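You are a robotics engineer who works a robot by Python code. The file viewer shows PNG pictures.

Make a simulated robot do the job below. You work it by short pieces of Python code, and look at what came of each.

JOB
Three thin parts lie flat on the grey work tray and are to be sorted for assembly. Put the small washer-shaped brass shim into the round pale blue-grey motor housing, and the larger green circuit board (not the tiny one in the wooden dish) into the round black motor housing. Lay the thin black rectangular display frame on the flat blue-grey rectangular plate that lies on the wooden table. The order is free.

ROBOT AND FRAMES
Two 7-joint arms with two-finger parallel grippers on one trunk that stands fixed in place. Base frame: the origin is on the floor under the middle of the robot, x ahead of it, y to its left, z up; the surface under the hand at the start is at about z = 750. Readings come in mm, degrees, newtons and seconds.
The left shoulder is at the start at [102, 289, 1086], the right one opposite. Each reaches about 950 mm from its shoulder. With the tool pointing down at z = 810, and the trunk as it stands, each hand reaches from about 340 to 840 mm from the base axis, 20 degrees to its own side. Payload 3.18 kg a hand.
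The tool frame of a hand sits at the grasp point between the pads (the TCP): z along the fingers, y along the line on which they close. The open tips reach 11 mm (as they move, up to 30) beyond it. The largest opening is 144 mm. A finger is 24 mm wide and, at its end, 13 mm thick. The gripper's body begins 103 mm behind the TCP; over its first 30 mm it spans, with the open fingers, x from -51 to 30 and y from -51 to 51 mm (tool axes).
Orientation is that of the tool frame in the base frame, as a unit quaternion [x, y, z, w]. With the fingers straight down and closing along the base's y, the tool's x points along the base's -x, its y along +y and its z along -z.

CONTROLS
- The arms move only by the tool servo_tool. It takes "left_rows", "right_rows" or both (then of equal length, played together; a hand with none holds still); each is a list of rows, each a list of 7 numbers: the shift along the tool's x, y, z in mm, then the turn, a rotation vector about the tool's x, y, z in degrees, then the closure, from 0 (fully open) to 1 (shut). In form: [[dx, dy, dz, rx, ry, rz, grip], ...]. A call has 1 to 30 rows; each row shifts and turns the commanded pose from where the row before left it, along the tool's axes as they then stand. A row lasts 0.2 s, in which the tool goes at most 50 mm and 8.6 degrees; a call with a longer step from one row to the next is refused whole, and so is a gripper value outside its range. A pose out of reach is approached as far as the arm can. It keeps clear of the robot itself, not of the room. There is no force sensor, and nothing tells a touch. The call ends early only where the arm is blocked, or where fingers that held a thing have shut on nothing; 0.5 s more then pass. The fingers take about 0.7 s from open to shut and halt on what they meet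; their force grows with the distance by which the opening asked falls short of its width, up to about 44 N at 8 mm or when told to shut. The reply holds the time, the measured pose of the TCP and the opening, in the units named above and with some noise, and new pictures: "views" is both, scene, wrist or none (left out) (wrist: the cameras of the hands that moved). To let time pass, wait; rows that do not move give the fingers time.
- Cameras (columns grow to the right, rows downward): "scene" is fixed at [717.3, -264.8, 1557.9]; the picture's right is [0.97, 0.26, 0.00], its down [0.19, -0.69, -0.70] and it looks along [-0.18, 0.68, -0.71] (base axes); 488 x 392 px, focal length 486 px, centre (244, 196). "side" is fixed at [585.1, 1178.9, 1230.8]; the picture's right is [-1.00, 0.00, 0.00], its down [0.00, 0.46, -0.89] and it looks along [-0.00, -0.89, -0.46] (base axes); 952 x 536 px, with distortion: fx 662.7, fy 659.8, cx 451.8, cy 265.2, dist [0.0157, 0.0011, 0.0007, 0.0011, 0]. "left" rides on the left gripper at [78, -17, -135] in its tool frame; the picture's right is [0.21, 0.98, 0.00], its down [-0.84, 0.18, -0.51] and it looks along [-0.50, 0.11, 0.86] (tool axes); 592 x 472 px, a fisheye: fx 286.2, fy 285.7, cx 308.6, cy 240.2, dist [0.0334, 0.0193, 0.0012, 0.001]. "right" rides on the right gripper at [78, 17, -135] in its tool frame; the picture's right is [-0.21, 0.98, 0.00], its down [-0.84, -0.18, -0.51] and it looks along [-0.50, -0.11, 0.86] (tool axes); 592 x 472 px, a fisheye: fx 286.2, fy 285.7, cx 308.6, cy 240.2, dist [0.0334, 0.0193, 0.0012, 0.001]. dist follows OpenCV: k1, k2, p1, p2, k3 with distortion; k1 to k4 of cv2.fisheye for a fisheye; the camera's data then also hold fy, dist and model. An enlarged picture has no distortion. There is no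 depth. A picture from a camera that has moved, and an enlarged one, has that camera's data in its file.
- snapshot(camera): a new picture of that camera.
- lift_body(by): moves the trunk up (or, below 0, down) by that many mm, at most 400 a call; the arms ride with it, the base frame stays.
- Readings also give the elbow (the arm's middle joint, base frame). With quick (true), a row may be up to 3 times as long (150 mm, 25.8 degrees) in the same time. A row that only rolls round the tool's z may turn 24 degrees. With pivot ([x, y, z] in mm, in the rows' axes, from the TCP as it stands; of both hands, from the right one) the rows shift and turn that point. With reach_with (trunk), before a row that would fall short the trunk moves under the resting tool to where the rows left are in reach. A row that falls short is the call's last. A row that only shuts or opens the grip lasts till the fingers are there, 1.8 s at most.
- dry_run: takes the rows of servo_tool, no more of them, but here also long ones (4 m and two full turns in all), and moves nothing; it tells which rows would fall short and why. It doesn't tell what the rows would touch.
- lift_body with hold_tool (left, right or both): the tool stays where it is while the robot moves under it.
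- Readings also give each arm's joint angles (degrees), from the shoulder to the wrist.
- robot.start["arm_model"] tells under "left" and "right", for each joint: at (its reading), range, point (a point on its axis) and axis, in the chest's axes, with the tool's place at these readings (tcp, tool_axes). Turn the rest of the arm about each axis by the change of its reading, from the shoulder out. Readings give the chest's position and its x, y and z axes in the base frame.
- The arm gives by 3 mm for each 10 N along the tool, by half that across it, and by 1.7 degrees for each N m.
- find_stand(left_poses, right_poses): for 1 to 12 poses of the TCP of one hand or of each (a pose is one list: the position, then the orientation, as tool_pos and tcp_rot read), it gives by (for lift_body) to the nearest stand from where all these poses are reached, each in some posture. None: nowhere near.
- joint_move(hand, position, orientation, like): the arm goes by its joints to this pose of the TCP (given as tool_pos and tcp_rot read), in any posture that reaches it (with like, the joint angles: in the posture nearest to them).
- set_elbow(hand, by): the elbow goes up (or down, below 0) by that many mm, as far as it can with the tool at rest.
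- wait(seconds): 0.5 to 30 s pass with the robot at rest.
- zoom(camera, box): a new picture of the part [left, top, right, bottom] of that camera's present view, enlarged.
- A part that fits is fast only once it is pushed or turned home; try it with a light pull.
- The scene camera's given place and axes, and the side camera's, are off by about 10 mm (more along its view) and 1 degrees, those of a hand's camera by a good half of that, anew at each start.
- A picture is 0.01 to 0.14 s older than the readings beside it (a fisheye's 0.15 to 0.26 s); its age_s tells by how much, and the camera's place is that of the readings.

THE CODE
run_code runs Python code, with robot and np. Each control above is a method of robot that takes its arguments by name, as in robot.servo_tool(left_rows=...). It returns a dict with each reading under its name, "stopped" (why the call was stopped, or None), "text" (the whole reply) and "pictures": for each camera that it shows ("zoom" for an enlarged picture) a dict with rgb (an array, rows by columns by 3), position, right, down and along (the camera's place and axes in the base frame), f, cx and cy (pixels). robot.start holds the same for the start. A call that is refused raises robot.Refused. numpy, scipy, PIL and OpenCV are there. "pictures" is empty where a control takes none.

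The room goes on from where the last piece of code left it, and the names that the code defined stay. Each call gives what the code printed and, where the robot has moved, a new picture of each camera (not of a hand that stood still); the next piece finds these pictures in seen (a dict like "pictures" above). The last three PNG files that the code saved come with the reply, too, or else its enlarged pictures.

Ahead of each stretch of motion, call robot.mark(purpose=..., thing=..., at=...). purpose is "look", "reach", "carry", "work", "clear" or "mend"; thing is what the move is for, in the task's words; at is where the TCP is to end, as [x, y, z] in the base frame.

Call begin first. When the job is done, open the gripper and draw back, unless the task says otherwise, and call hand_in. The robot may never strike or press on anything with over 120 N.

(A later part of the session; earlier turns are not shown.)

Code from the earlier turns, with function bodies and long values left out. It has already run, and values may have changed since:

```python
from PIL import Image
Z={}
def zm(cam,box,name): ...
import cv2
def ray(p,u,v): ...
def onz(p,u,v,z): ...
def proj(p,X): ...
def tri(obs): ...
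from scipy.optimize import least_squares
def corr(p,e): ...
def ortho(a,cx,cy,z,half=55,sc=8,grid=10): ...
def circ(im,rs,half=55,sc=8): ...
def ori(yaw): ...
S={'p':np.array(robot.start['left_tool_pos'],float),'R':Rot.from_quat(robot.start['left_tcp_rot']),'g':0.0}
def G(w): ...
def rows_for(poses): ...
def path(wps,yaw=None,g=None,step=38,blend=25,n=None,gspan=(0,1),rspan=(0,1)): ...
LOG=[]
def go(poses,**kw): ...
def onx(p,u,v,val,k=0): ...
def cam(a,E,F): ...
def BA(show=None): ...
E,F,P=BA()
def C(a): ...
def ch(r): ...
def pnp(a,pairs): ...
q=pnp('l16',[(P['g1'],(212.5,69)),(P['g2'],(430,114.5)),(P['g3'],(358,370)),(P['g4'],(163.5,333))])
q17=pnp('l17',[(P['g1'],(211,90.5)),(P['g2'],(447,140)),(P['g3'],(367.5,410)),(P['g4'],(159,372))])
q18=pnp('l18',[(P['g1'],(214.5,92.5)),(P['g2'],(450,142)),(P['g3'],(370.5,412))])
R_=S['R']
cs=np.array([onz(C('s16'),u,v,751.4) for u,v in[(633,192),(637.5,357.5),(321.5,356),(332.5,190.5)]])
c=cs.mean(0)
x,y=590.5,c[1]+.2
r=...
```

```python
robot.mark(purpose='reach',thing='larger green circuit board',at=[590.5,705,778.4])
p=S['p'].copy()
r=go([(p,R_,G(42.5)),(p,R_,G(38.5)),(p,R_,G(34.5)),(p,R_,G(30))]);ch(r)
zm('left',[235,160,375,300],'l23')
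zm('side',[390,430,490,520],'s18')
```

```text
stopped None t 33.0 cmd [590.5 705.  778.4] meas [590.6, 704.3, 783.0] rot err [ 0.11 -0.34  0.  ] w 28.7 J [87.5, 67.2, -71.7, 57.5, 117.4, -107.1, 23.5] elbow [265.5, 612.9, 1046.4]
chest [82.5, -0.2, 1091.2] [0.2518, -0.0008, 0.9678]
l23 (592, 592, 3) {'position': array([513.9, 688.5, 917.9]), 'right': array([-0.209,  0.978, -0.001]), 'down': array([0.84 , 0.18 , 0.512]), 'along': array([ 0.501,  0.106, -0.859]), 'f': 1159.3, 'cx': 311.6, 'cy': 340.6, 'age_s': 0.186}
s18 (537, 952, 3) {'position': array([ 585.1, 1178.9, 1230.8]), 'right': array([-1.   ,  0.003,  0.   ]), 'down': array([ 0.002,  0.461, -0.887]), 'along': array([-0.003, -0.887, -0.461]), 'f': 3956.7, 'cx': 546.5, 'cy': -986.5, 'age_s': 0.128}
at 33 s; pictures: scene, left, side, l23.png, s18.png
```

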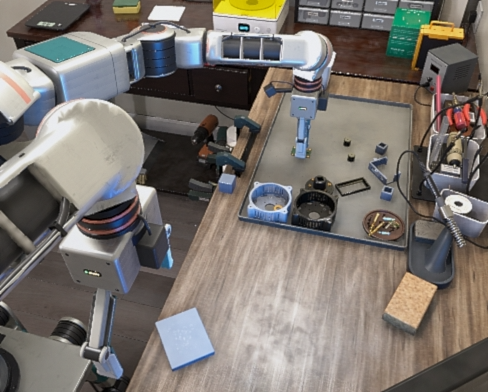

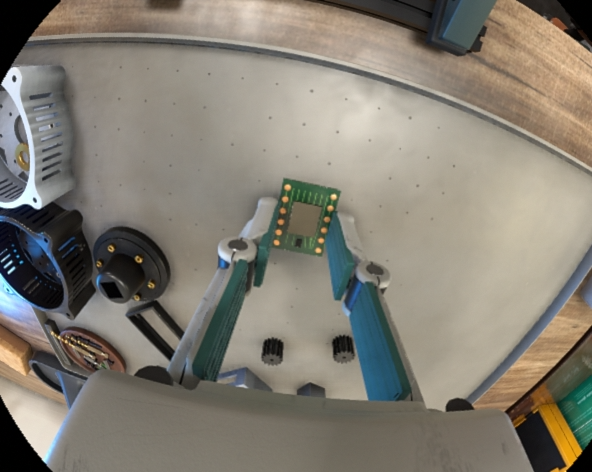

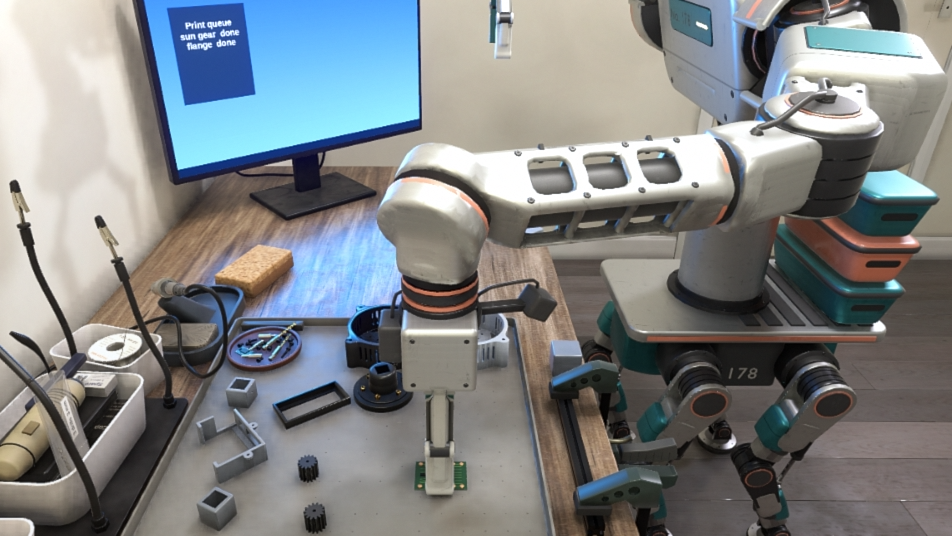

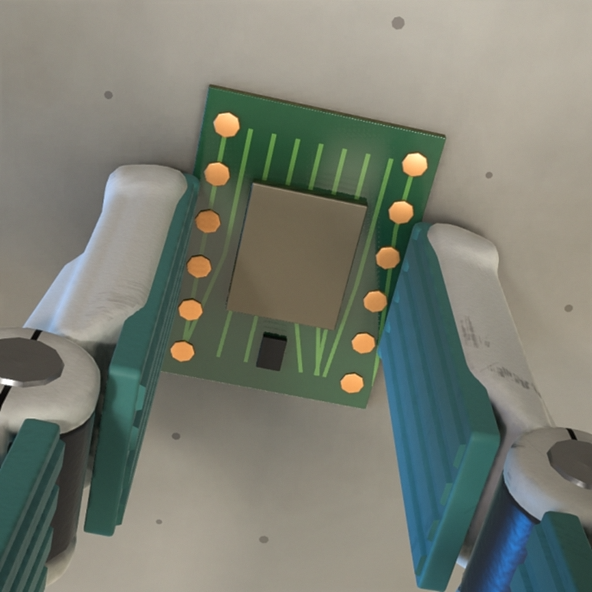

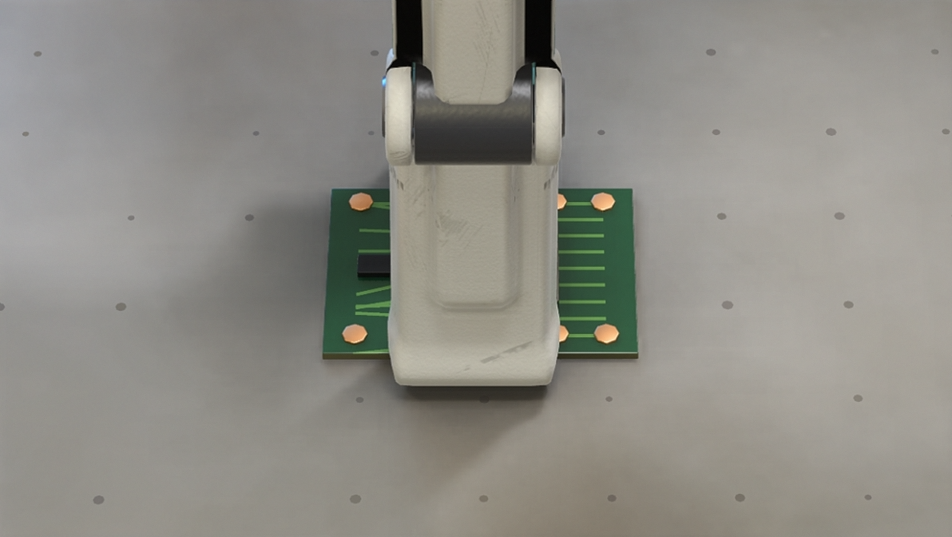

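```python
print(LOG[-1]['text'])
zm('left',[305,195,365,255],'l24')
zm('left',[245,185,305,245],'l25')
zm('scene',[280,135,320,170],'c15')
```

```text
t: 33.0
left_tool_pos: [590.6, 704.3, 783.0]
left_tcp_rot: [0.0, 1.0, 0.001, 0.003]
left_gripper_width: 28.7
left_joint angles: [87.5, 67.2, -71.7, 57.5, 117.4, -107.1, 23.5]
left_elbow: [265.5, 612.9, 1046.4]
right_tool_pos: [494.5, 5.5, 1046.8]
right_tcp_rot: [0.0, 1.0, 0.001, 0.0]
right_gripper_width: 144.1
right_joint angles: [137.7, 9.7, -95.9, 91.3, -92.4, 108.9, -135.3]
right_elbow: [411.3, -322.4, 1281.5]
left joints allow a turn about the tool's z of: [200.0, -150.0]
trunk travel left (down, up): [-170.0, 199.0]
chest position: [82.5, -0.2, 1091.2]
chest axes: [[0.9678, 0.0002, -0.2518], [0.0, 1.0, 0.0009], [0.2518, -0.0008, 0.9678]]
l24 (592, 592, 3) {'position': array([513.9, 688.5, 917.9]), 'right': array([-0.209,  0.978, -0.001]), 'down': array([0.84 , 0.18 , 0.512]), 'along': array([ 0.501,  0.106, -0.859]), 'f': 2208.4, 'cx': 87.6, 'cy': 416.2, 'age_s': 0.186}
l25 (592, 592, 3) {'position': array([513.9, 688.5, 917.9]), 'right': array([-0.209,  0.978, -0.001]), 'down': array([0.84 , 0.18 , 0.512]), 'along': array([ 0.501,  0.106, -0.859]), 'f': 2208.4, 'cx': 561.7, 'cy': 496.1, 'age_s': 0.186}
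c15 (392, 488, 3) {'position': array([ 717.3, -264.8, 1557.9]), 'right': array([0.966, 0.26 , 0.   ]), 'down': array([ 0.185, -0.687, -0.702]), 'along': array([-0.183,  0.678, -0.712]), 'f': 5442.8, 'cx': -383.2, 'cy': 683.2, 'age_s': 0.107}
at 33 s; pictures: l24.png, l25.png, c15.png
```

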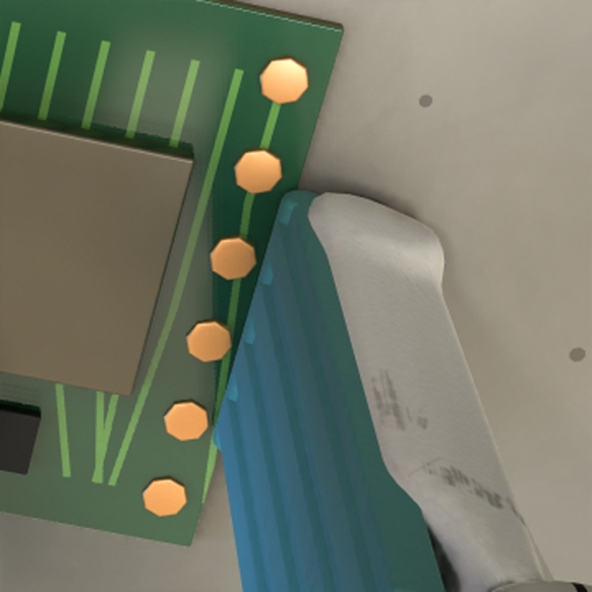

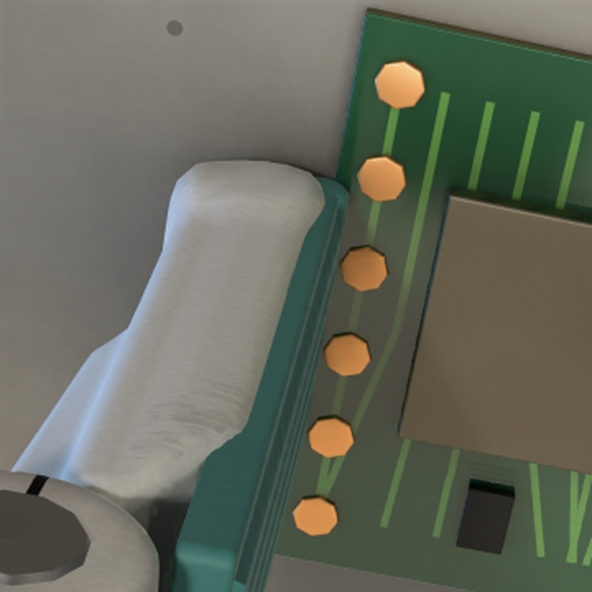

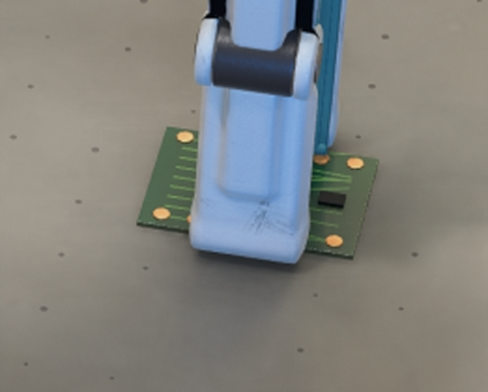

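```python
r=robot.wait(seconds=0.5);print(r['text'])
zm('left',[235,160,375,300],'l26')
```

```text
t: 33.5
left_tool_pos: [590.6, 704.3, 782.9]
left_tcp_rot: [0.0, 1.0, 0.0, 0.003]
left_gripper_width: 28.7
left_joint angles: [87.5, 67.2, -71.7, 57.5, 117.4, -107.1, 23.4]
left_elbow: [265.5, 612.9, 1046.4]
right_tool_pos: [494.5, 5.6, 1046.7]
right_tcp_rot: [0.0, 1.0, 0.001, 0.0]
right_gripper_width: 143.6
right_joint angles: [137.7, 9.7, -95.9, 91.3, -92.4, 108.9, -135.3]
right_elbow: [411.3, -322.4, 1281.5]
trunk travel left (down, up): [-170.0, 199.0]
chest position: [82.5, -0.2, 1091.2]
chest axes: [[0.9677, 0.0002, -0.2519], [0.0, 1.0, 0.0008], [0.2519, -0.0008, 0.9677]]
l26 (592, 592, 3) {'position': array([513.9, 688.7, 917.8]), 'right': array([-0.209,  0.978, -0.002]), 'down': array([0.84 , 0.18 , 0.513]), 'along': array([ 0.502,  0.106, -0.859]), 'f': 1159.3, 'cx': 311.6, 'cy': 340.6, 'age_s': 0.196}
at 34 s; pictures: scene, side, l26.png
```

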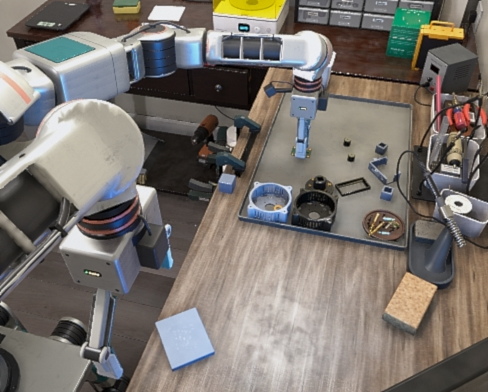

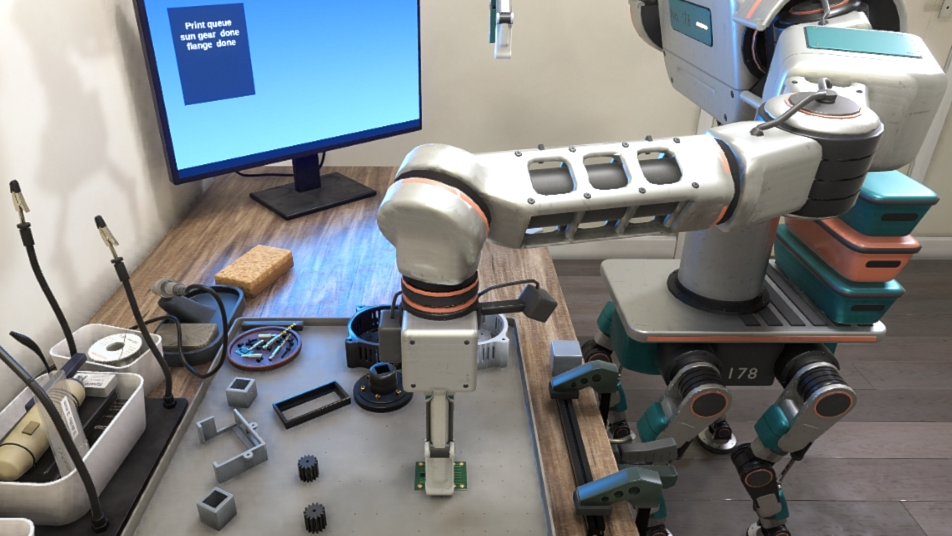

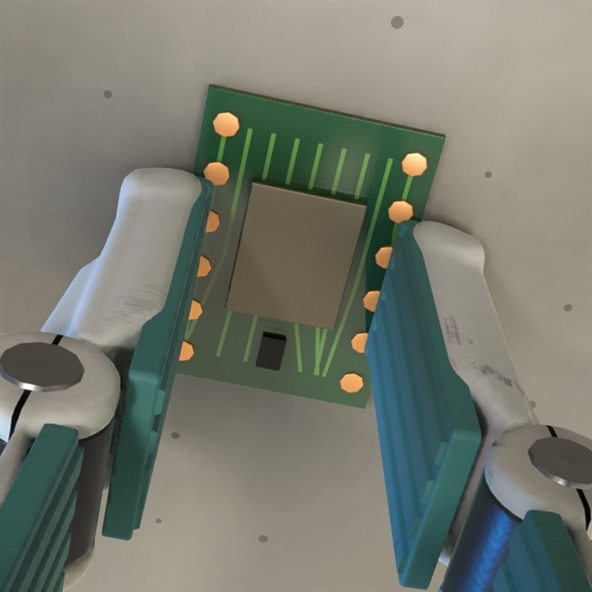

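```python
zm('side',[390,430,490,520],'s19')
def blob(a,u,v,r=8):
    g=Z[a]['rgb'].astype(float).mean(2);u,v=int(u),int(v);w=g[v-r:v+r+1,u-r:u+r+1];bg=np.median(w);d=np.clip(bg-w-4,0,None)
    Y,X=np.mgrid[v-r:v+r+1,u-r:u+r+1];return np.array([(X*d).sum()/d.sum()+.5,(Y*d).sum()/d.sum()+.5])
ZT=750.3
dots22=[(107.5,96.5),(397.5,24),(489,176.5),(175.5,438),(263,541),(158.5,523.5),(569,310)]
q22=corr(corr(Z['l22'],E[2]),np.array([1.4,0,-.4,-.04,.16,-.1]))
W=[]
for u,v in dots22:
    X=onz(q22,u,v,ZT);uv=proj(C('s19'),X)
    for a in['s19','s13','s2']:
        uv=proj(C(a),X)
        try:
            b=blob(a,*uv,10);b=blob(a,*b,8);print(a,X,onz(C(a),*b,ZT))
        except Exception as e:pass
    b=blob('s19',*proj(C('s19'),X),10);W.append(onz(C('s19'),*blob('s19',*b,8),ZT))
for a,w in[('l16',49),('l17',49),('l18',27.6),('l21',42.7),('l22',46.5),('l23',33.5),('l26',28.7)]:
    p=corr(corr(Z[a],E[2]),np.array([1.4,0,-.4,-.04,.16,-.1]));prs=[]
    for X in W:
        uv=proj(p,X)
        if 14<uv[0]<578 and 14<uv[1]<578:
            b=blob(a,*uv,12)
            if np.isfinite(b).all():prs.append((X,blob(a,*b,9)))
    s=least_squares(lambda e:np.r_[np.concatenate([(proj(corr(p,e),X)-uv)/.3 for X,uv in prs]),e/np.repeat([3,.1],3)],np.zeros(6),loss='soft_l1')
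    print(a,w,len(prs),round(s.cost,1),corr(p,s.x)['position'])
ims=[cv2.resize(Z[a]['rgb'][300:460,300:460],None,fx=3,fy=3,interpolation=cv2.INTER_CUBIC) for a in['s14','s15','s17','s19']]
Image.fromarray(np.vstack([np.hstack(ims[:2]),np.hstack(ims[2:])])).save('cmp.png')
Image.fromarray(cv2.resize(Z['s2']['rgb'][390:510,280:440],None,fx=6,fy=6,interpolation=cv2.INTER_CUBIC)).save('pcb.png')
print(Z['s2']['rgb'][436:452,400:470].mean(1).round());print(Z['s2']['rgb'][483:496,300:330].mean(1).round())
```

```text
s19 (537, 952, 3) {'position': array([ 585.1, 1178.9, 1230.8]), 'right': array([-1.   ,  0.003,  0.   ]), 'down': array([ 0.002,  0.461, -0.887]), 'along': array([-0.003, -0.887, -0.461]), 'f': 3956.7, 'cx': 546.5, 'cy': -986.5, 'age_s': 0.104}
s19 [571.369 671.692 750.3  ] [570.014 671.828 750.3  ]
s13 [571.369 671.692 750.3  ] [569.989 671.81  750.3  ]
s2 [571.369 671.692 750.3  ] [570.03  671.822 750.3  ]
s19 [551.281 711.246 750.3  ] [550.38  710.979 750.3  ]
s13 [551.281 711.246 750.3  ] [550.353 710.941 750.3  ]
s2 [551.281 711.246 750.3  ] [550.392 711.    750.3  ]
s19 [571.077 731.262 750.3  ] [569.943 730.585 750.3  ]
s13 [571.077 731.262 750.3  ] [569.903 730.553 750.3  ]
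numpy/_core/fromnumeric.py:3860: RuntimeWarning: Mean of empty slice.
  return _methods._mean(a, axis=axis, dtype=dtype,
numpy/_core/_methods.py:144: RuntimeWarning: invalid value encountered in scalar divide
  ret = ret.dtype.type(ret / rcount)
s19 [630.924 691.833 750.3  ] [628.711 691.709 750.3  ]
s13 [630.924 691.833 750.3  ] [628.72  691.458 750.3  ]
s2 [630.924 691.833 750.3  ] [628.729 691.509 750.3  ]
s19 [650.676 711.704 750.3  ] [648.417 711.129 750.3  ]
s13 [650.676 711.704 750.3  ] [648.364 711.097 750.3  ]
s2 [650.676 711.704 750.3  ] [648.309 711.111 750.3  ]
code30:5: RuntimeWarning: invalid value encountered in scalar divide
  Y,X=np.mgrid[v-r:v+r+1,u-r:u+r+1];return np.array([(X*d).sum()/d.sum()+.5,(Y*d).sum()/d.sum()+.5])
Traceback (most recent call last):
  File "code30", line 17, in <module>
    b=blob('s19',*proj(C('s19'),X),10);W.append(onz(C('s19'),*blob('s19',*b,8),ZT))
                                                              ~~~~^^^^^^^^^^^^
  File "code30", line 4, in blob
    g=Z[a]['rgb'].astype(float).mean(2);u,v=int(u),int(v);w=g[v-r:v+r+1,u-r:u+r+1];bg=np.median(w);d=np.clip(bg-w-4,0,None)
                                            ~~~^^^
ValueError: cannot convert float NaN to integer
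at 34 s; pictures: s19.png
```

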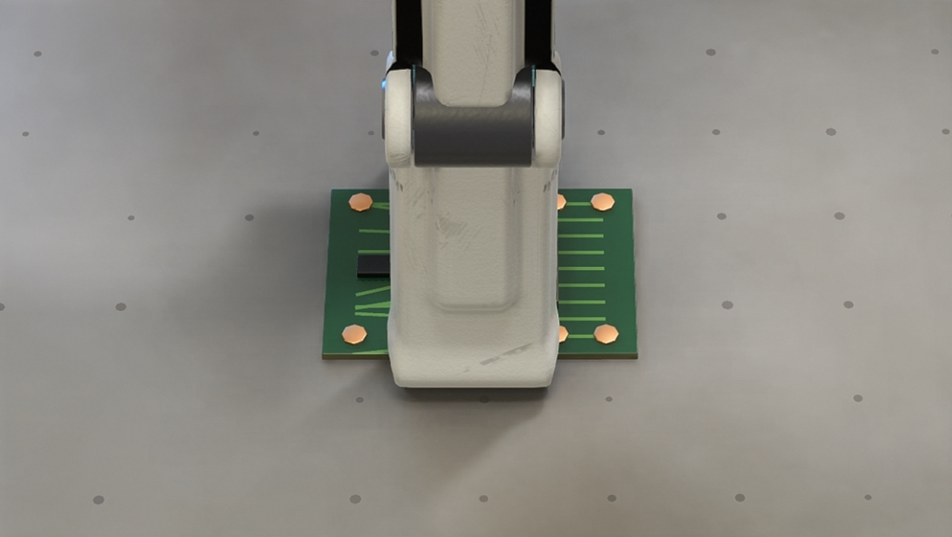

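```python
W=[onz(C('s19'),*blob('s19',u,v,8),ZT) for u,v in[(601,132),(727,305),(609,399),(249,217),(121,307),(131,218)]]
for a,w in[('l16',49),('l17',49),('l18',27.6),('l21',42.7),('l22',46.5),('l23',33.5),('l26',28.7)]:
    p=corr(corr(Z[a],E[2]),np.array([1.4,0,-.4,-.04,.16,-.1]));prs=[]
    for X in W:
        uv=proj(p,X)
        if 15<uv[0]<576 and 15<uv[1]<576:
            b=blob(a,*uv,14)
            if np.isfinite(b).all():prs.append((X,blob(a,*b,9)))
    s=least_squares(lambda e:np.r_[np.concatenate([(proj(corr(p,e),X)-uv)/.3 for X,uv in prs]),e/np.repeat([3,.1],3)],np.zeros(6),loss='soft_l1')
    print(a,w,len(prs),round(s.cost,1),corr(p,s.x)['position'],corr(p,s.x)['along'])
ims=[cv2.resize(Z[a]['rgb'][300:460,300:460],None,fx=3,fy=3,interpolation=cv2.INTER_CUBIC) for a in['s14','s15','s17','s19']]
Image.fromarray(np.vstack([np.hstack(ims[:2]),np.hstack(ims[2:])])).save('cmp.png')
Image.fromarray(cv2.resize(Z['s2']['rgb'][390:510,280:440],None,fx=6,fy=6,interpolation=cv2.INTER_CUBIC)).save('pcb.png')
print(Z['s2']['rgb'][436:452,400:470].mean(1).round().T);print(Z['s2']['rgb'][483:496,300:330].mean(1).round().T)
# finger travel in the hand camera
ref=Z['l16']['rgb']
for (u,v) in[(505,262),(100,185)]:
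    T=ref[v-30:v+45,u-35:u+35]
    for a,w in[('l16',49),('l17',49),('l22',46.5),('l21',42.7),('l23',33.5),('l26',28.7),('l18',27.6)]:
        M=cv2.matchTemplate(Z[a]['rgb'],T,cv2.TM_CCOEFF_NORMED);M=cv2.resize(M,None,fx=5,fy=5,interpolation=cv2.INTER_CUBIC);_,mx,_,l=cv2.minMaxLoc(M)
        uu,vv=(l[0]-2)/5+35,(l[1]-2)/5+30;print(a,w,round(mx,2),uu,vv,onx(q,uu,vv,577))
```

```text
l16 49 6 3.5 [507.514 684.054 933.071] [ 0.49   0.115 -0.864]
l17 49 6 4.3 [508.936 683.325 917.357] [ 0.492  0.116 -0.863]
l18 27.6 6 2.9 [508.678 682.984 917.099] [ 0.493  0.116 -0.862]
l21 42.7 6 3.5 [508.474 682.608 916.442] [ 0.494  0.122 -0.861]
l22 46.5 6 4.3 [508.882 688.379 915.971] [ 0.496  0.114 -0.861]
l23 33.5 6 4.2 [509.127 688.403 916.617] [ 0.495  0.114 -0.862]
l26 28.7 6 195.4 [508.524 688.925 917.328] [ 0.497  0.115 -0.86 ]
[[ 96.  97.  93. 128. 154.  76.  34.  35.  33.  29.  27.  22.  27.  30.  27.  27.]
 [ 92.  93.  87. 120. 147.  72.  37.  42.  41.  39.  39.  37.  50.  59.  59.  61.]
 [ 86.  87.  79. 106. 128.  54.  20.  25.  25.  22.  22.  19.  30.  37.  36.  38.]]
[[ 50.  50.  65. 123. 130.  70.  70.  71.  67.  79. 125. 130. 130.]
 [ 96.  97. 110. 160. 151.  77.  69.  67.  64.  74. 120. 124. 123.]
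 [ 65.  62.  69. 116. 111.  43.  40.  41.  40.  57. 108. 113. 113.]]
l16 49 1.0 505.0 262.0 [577.    730.556 776.212]
l17 49 0.93 505.6 264.4 [577.    730.52  777.039]
l22 46.5 0.93 495.6 261.6 [577.    728.987 776.756]
l21 42.7 0.93 479.6 259.6 [577.    726.409 777.199]
l23 33.5 0.89 452.6 256.0 [577.    722.113 777.86 ]
l26 28.7 0.88 437.6 254.2 [577.    719.742 778.294]
l18 27.6 0.87 432.6 253.6 [577.    718.955 778.438]
l16 49 1.0 100.0 185.0 [577.    669.293 777.877]
l17 49 0.99 99.6 185.4 [577.    669.26  778.042]
l22 46.5 0.99 110.6 187.4 [577.    670.839 777.968]
l21 42.7 0.98 124.4 190.6 [577.    672.858 778.112]
l23 33.5 0.96 155.4 198.4 [577.    677.428 778.647]
l26 28.7 0.94 170.4 203.6 [577.    679.688 779.394]
l18 27.6 0.94 177.4 205.4 [577.    680.72  779.528]
at 34 s; pictures: cmp.png, pcb.png
```

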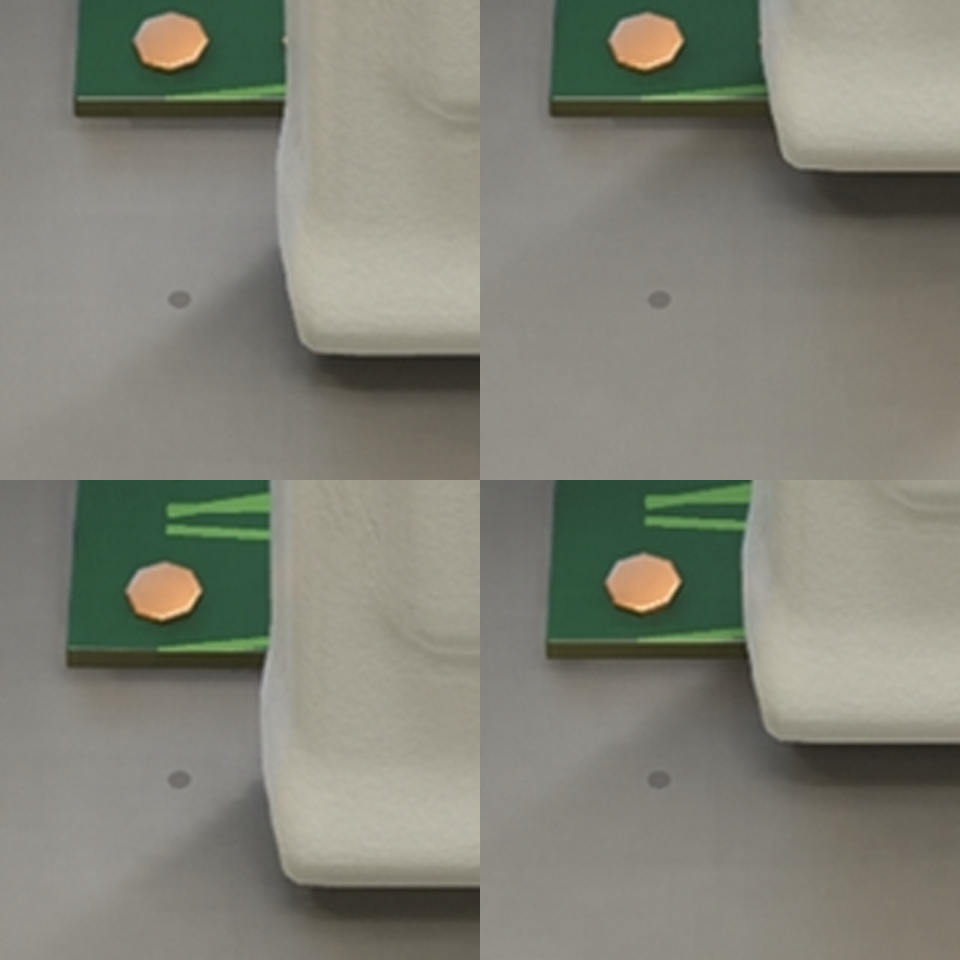

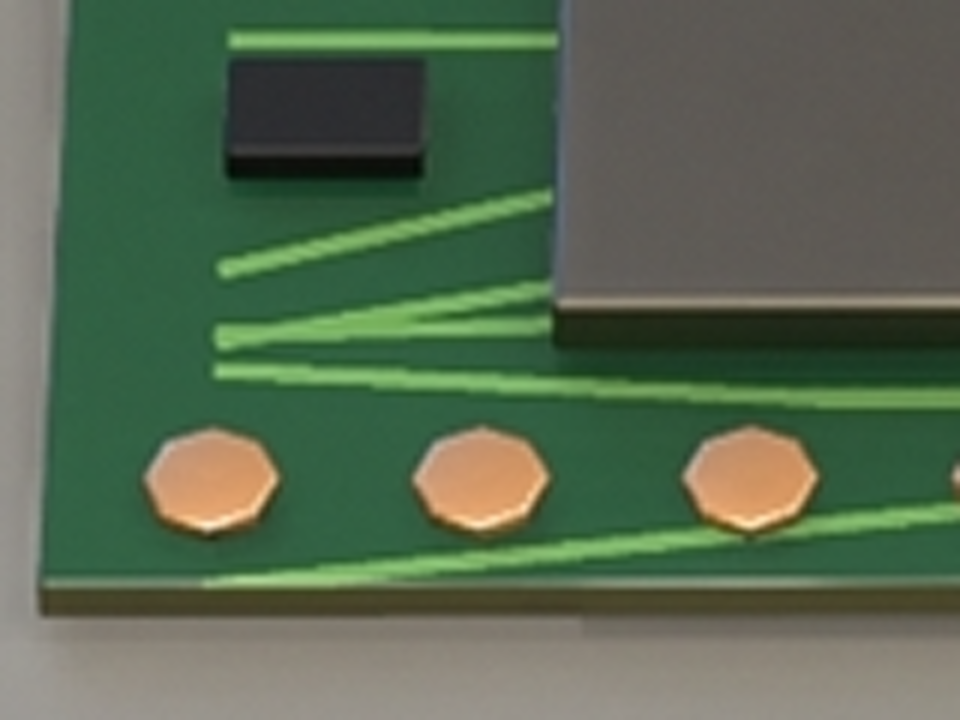

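```python
cs=np.array([onz(C('s19'),u,v,751.5) for u,v in[(632,189),(637,353),(322,353),(331,189)]]);c=cs.mean(0);print(c)
x,y=590.2,c[1]+.3
robot.mark(purpose='mend',thing='larger green circuit board',at=[x,y,778.4])
r=go([([590.5,705,783],R_,G(30)),([590.5,705,787],R_,G(30)),([x,y,788],R_,G(37)),([x,y,787.5],R_,G(43)),([x,y,785],R_,G(43)),([x,y,781.5],R_,G(43)),([x,y,778.4],R_,G(43))]);ch(r)
zm('left',[235,160,375,300],'l27')
```

```text
[590.321 704.224 751.5  ]
stopped None t 35.2 cmd [590.2 704.5 778.4] meas [590.2, 703.6, 782.2] rot err [ 0.11 -0.34  0.11] w 43.0 J [87.2, 67.4, -71.5, 58.0, 117.3, -107.0, 23.7] elbow [264.9, 615.9, 1045.4]
chest [82.4, 0.0, 1091.4] [0.2513, -0.0006, 0.9679]
l27 (592, 592, 3) {'position': array([513.2, 686.7, 916.9]), 'right': array([-0.209,  0.978,  0.   ]), 'down': array([0.84 , 0.179, 0.512]), 'along': array([ 0.5  ,  0.107, -0.859]), 'f': 1159.3, 'cx': 311.6, 'cy': 340.6, 'age_s': 0.185}
at 35 s; pictures: scene, left, side, l27.png
```

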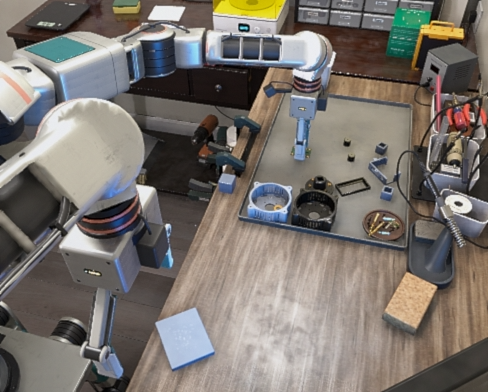

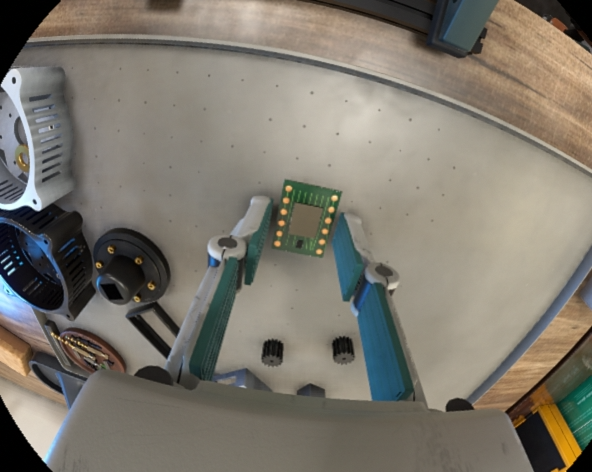

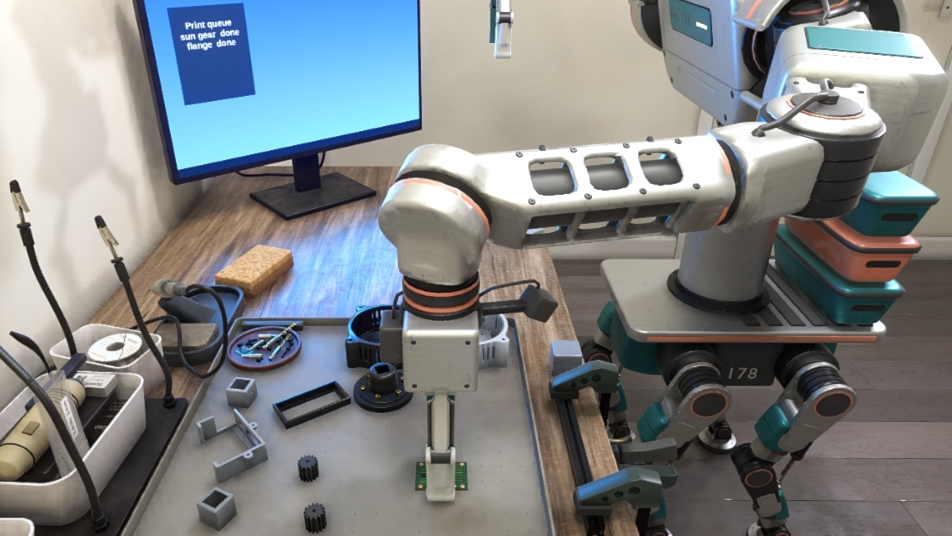

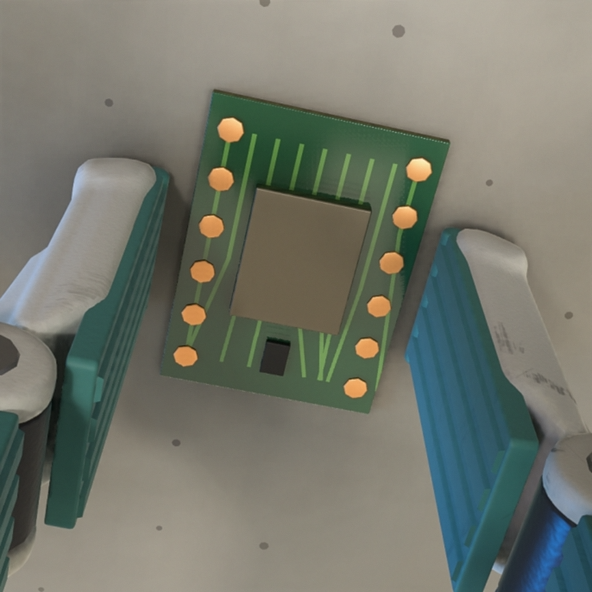

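```python
robot.mark(purpose='reach',thing='larger green circuit board',at=[x,y,778.4])
p=S['p'].copy()
r=go([(p,R_,G(34.6))]);ch(r)
zm('left',[235,160,375,300],'l28')
zm('side',[390,430,490,520],'s20')
```

```text
stopped None t 36.0 cmd [590.2 704.5 778.4] meas [589.7, 702.6, 784.3] rot err [ 0.23 -0.34  0.11] w 32.9 J [87.3, 67.4, -71.5, 58.1, 117.2, -107.1, 23.9] elbow [264.9, 615.9, 1045.4]
chest [82.5, 0.0, 1091.2] [0.2519, -0.0006, 0.9678]
l28 (592, 592, 3) {'position': array([513.4, 686.1, 916.9]), 'right': array([-0.211,  0.977,  0.001]), 'down': array([0.84 , 0.181, 0.512]), 'along': array([ 0.5  ,  0.109, -0.859]), 'f': 1159.3, 'cx': 311.6, 'cy': 340.6, 'age_s': 0.185}
s20 (537, 952, 3) {'position': array([ 585.1, 1178.9, 1230.8]), 'right': array([-1.   ,  0.003,  0.   ]), 'down': array([ 0.002,  0.461, -0.887]), 'along': array([-0.003, -0.887, -0.461]), 'f': 3956.7, 'cx': 546.5, 'cy': -986.5, 'age_s': 0.126}
at 36 s; pictures: scene, left, side, l28.png, s20.png
```

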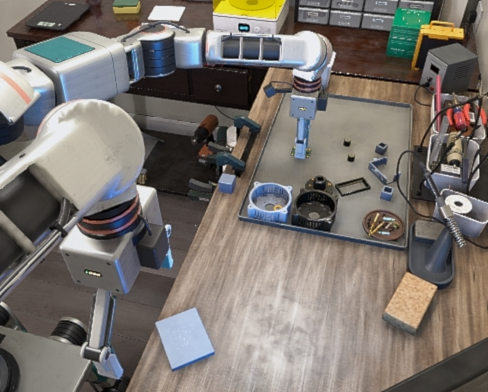

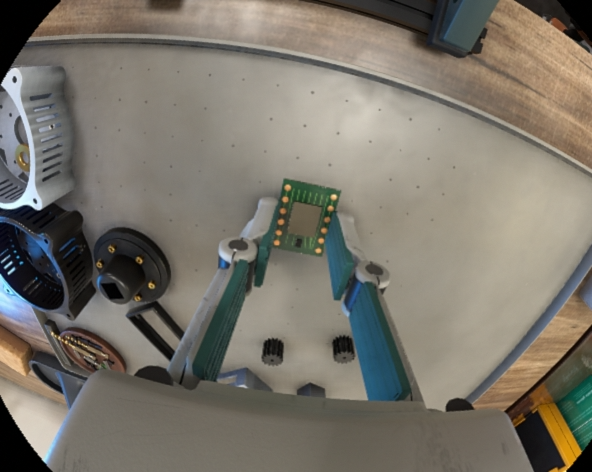

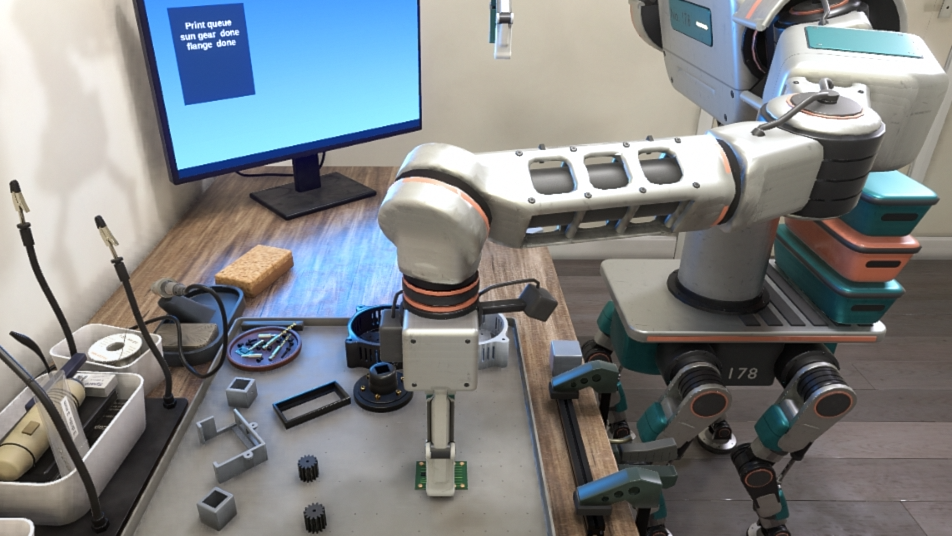

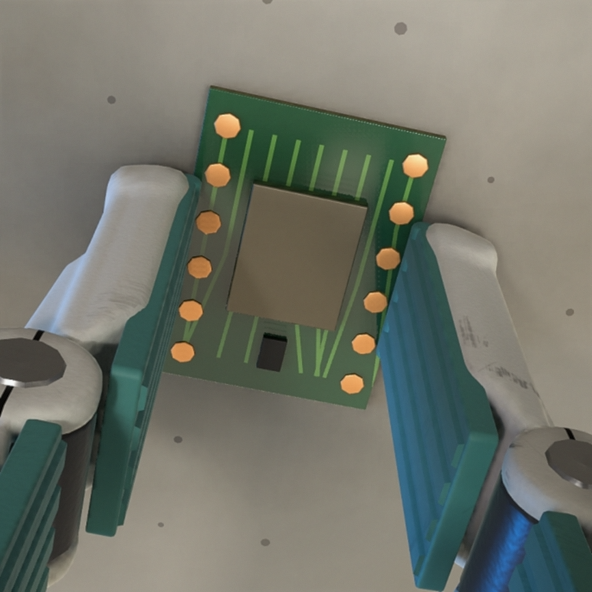

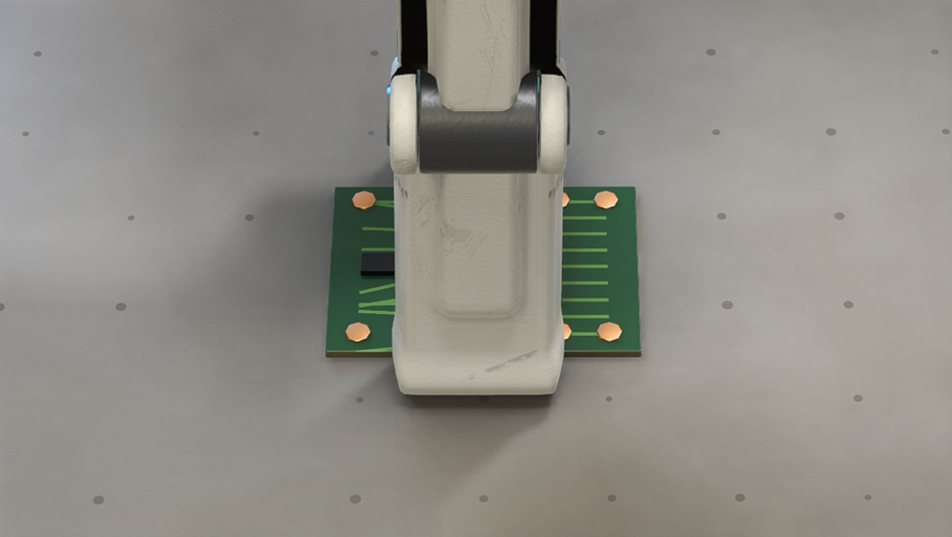

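```python
robot.mark(purpose='carry',thing='larger green circuit board',at=[659.2,487.7,786])
r=go(path([[x,y,796]],n=4));ch(r)
zm('left',[235,160,375,300],'l29')
zm('side',[390,410,490,500],'s21')
```

```text
stopped None t 37.5 cmd [590.2 704.5 796. ] meas [589.2, 704.5, 796.4] rot err [ 0.   -0.11  0.  ] w 35.7 J [88.6, 67.8, -71.1, 58.7, 118.2, -109.7, 25.4] elbow [264.0, 612.2, 1051.6]
chest [84.4, 0.1, 1091.4] [0.2529, 0.0, 0.9675]
l29 (592, 592, 3) {'position': array([513.5, 687.6, 931. ]), 'right': array([-0.21 ,  0.978, -0.001]), 'down': array([0.842, 0.181, 0.508]), 'along': array([ 0.497,  0.106, -0.861]), 'f': 1159.3, 'cx': 311.6, 'cy': 340.6, 'age_s': 0.184}
s21 (537, 952, 3) {'position': array([ 585.1, 1178.9, 1230.8]), 'right': array([-1.   ,  0.003,  0.   ]), 'down': array([ 0.002,  0.461, -0.887]), 'along': array([-0.003, -0.887, -0.461]), 'f': 3953.0, 'cx': 546.4, 'cy': -866.5, 'age_s': 0.125}
at 38 s; pictures: scene, left, side, l29.png, s21.png
```

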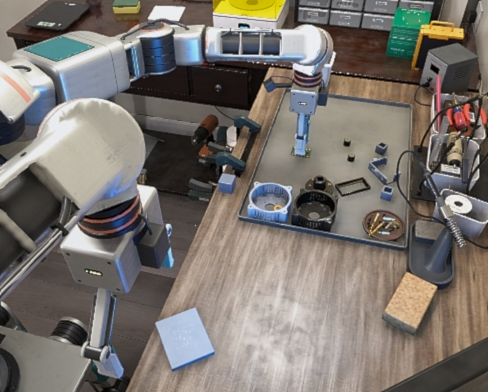

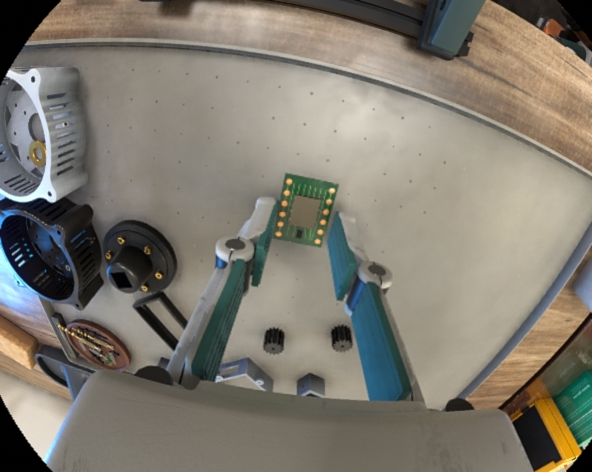

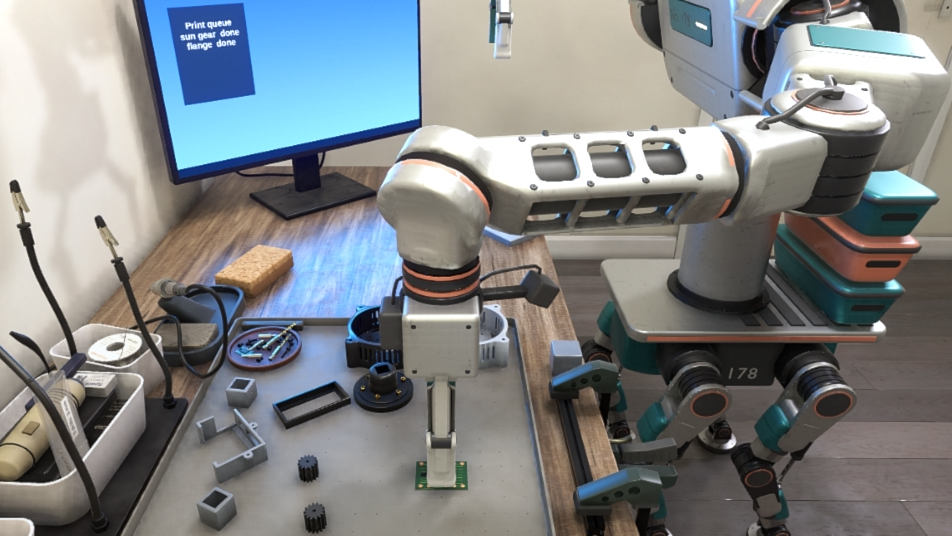

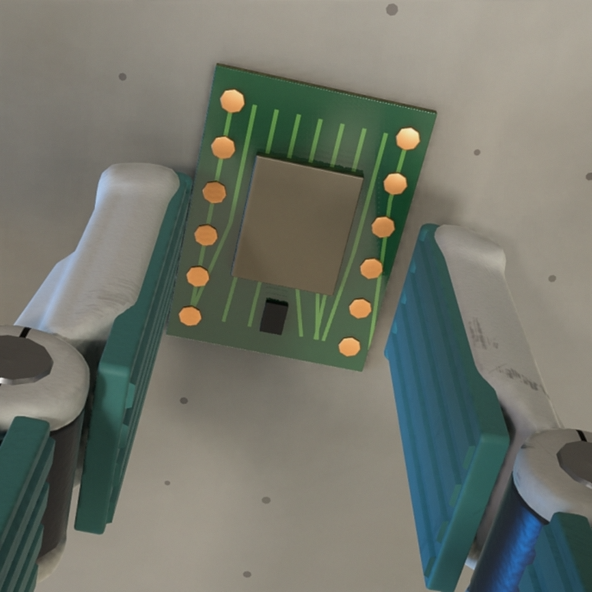

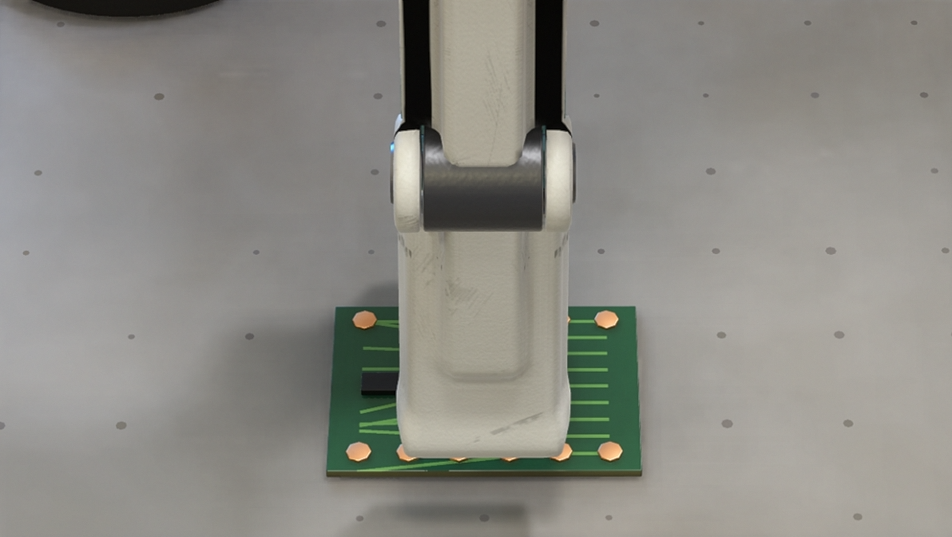

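```python
cs=np.array([onz(C('s21'),u,v,751.5) for u,v in[(636,306.5),(641.5,470),(327,471),(336,307)]]);c=cs.mean(0);print(c)
x,y=590.2,c[1]+.7
robot.mark(purpose='mend',thing='larger green circuit board',at=[x,y,778])
r=go([([x,y,794],R_,G(43)),([x,y,790],R_,G(43)),([x,y,785.5],R_,G(43)),([x,y,781],R_,G(43)),([x,y,778],R_,G(43))]);ch(r)
zm('left',[235,160,375,300],'l30')
zm('side',[370,355,520,505],'s22')
if r['left_gripper_width']>41:
    robot.mark(purpose='reach',thing='larger green circuit board',at=[x,y,778])
    r=go([(S['p'].copy(),R_,G(34.1))]);ch(r)
    zm('left',[235,160,375,300],'l31')
    zm('side',[370,355,520,505],'s23')
```

```text
[589.56  703.963 751.5  ]
stopped None t 39.0 cmd [590.2 704.7 778. ] meas [590.5, 702.1, 782.7] rot err [ 0.   -0.11  0.  ] w 42.8 J [86.9, 67.3, -71.0, 58.0, 117.2, -107.5, 24.0] elbow [266.8, 614.0, 1044.6]
chest [82.5, 0.8, 1091.9] [0.2517, -0.0005, 0.9678]
l30 (592, 592, 3) {'position': array([514.5, 686.6, 916.4]), 'right': array([-0.211,  0.977,  0.001]), 'down': array([0.842, 0.181, 0.508]), 'along': array([ 0.497,  0.108, -0.861]), 'f': 1159.3, 'cx': 311.6, 'cy': 340.6, 'age_s': 0.183}
s22 (537, 952, 3) {'position': array([ 585.1, 1178.9, 1230.8]), 'right': array([-1.   ,  0.003,  0.   ]), 'down': array([ 0.002,  0.461, -0.887]), 'along': array([-0.003, -0.887, -0.461]), 'f': 2370.1, 'cx': 500.4, 'cy': -322.4, 'age_s': 0.125}
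stopped None t 40.1 cmd [590.2 704.7 778. ] meas [590.4, 703.7, 783.9] rot err [ 0.   -0.34  0.23] w 32.7 J [87.0, 67.4, -71.0, 58.0, 117.3, -107.4, 24.0] elbow [266.8, 614.0, 1044.6]
chest [82.4, 0.5, 1091.8] [0.2518, -0.0008, 0.9678]
l31 (592, 592, 3) {'position': array([513. , 687.3, 918.3]), 'right': array([-0.211,  0.978, -0.002]), 'down': array([0.84 , 0.183, 0.511]), 'along': array([ 0.5  ,  0.106, -0.86 ]), 'f': 1159.3, 'cx': 311.6, 'cy': 340.6, 'age_s': 0.166}
s23 (537, 952, 3) {'position': array([ 585.1, 1178.9, 1230.8]), 'right': array([-1.   ,  0.003,  0.   ]), 'down': array([ 0.002,  0.461, -0.887]), 'along': array([-0.003, -0.887, -0.461]), 'f': 2370.1, 'cx': 500.4, 'cy': -322.4, 'age_s': 0.107}
at 40 s; pictures: scene, left, side, s22.png, l31.png, s23.png
```

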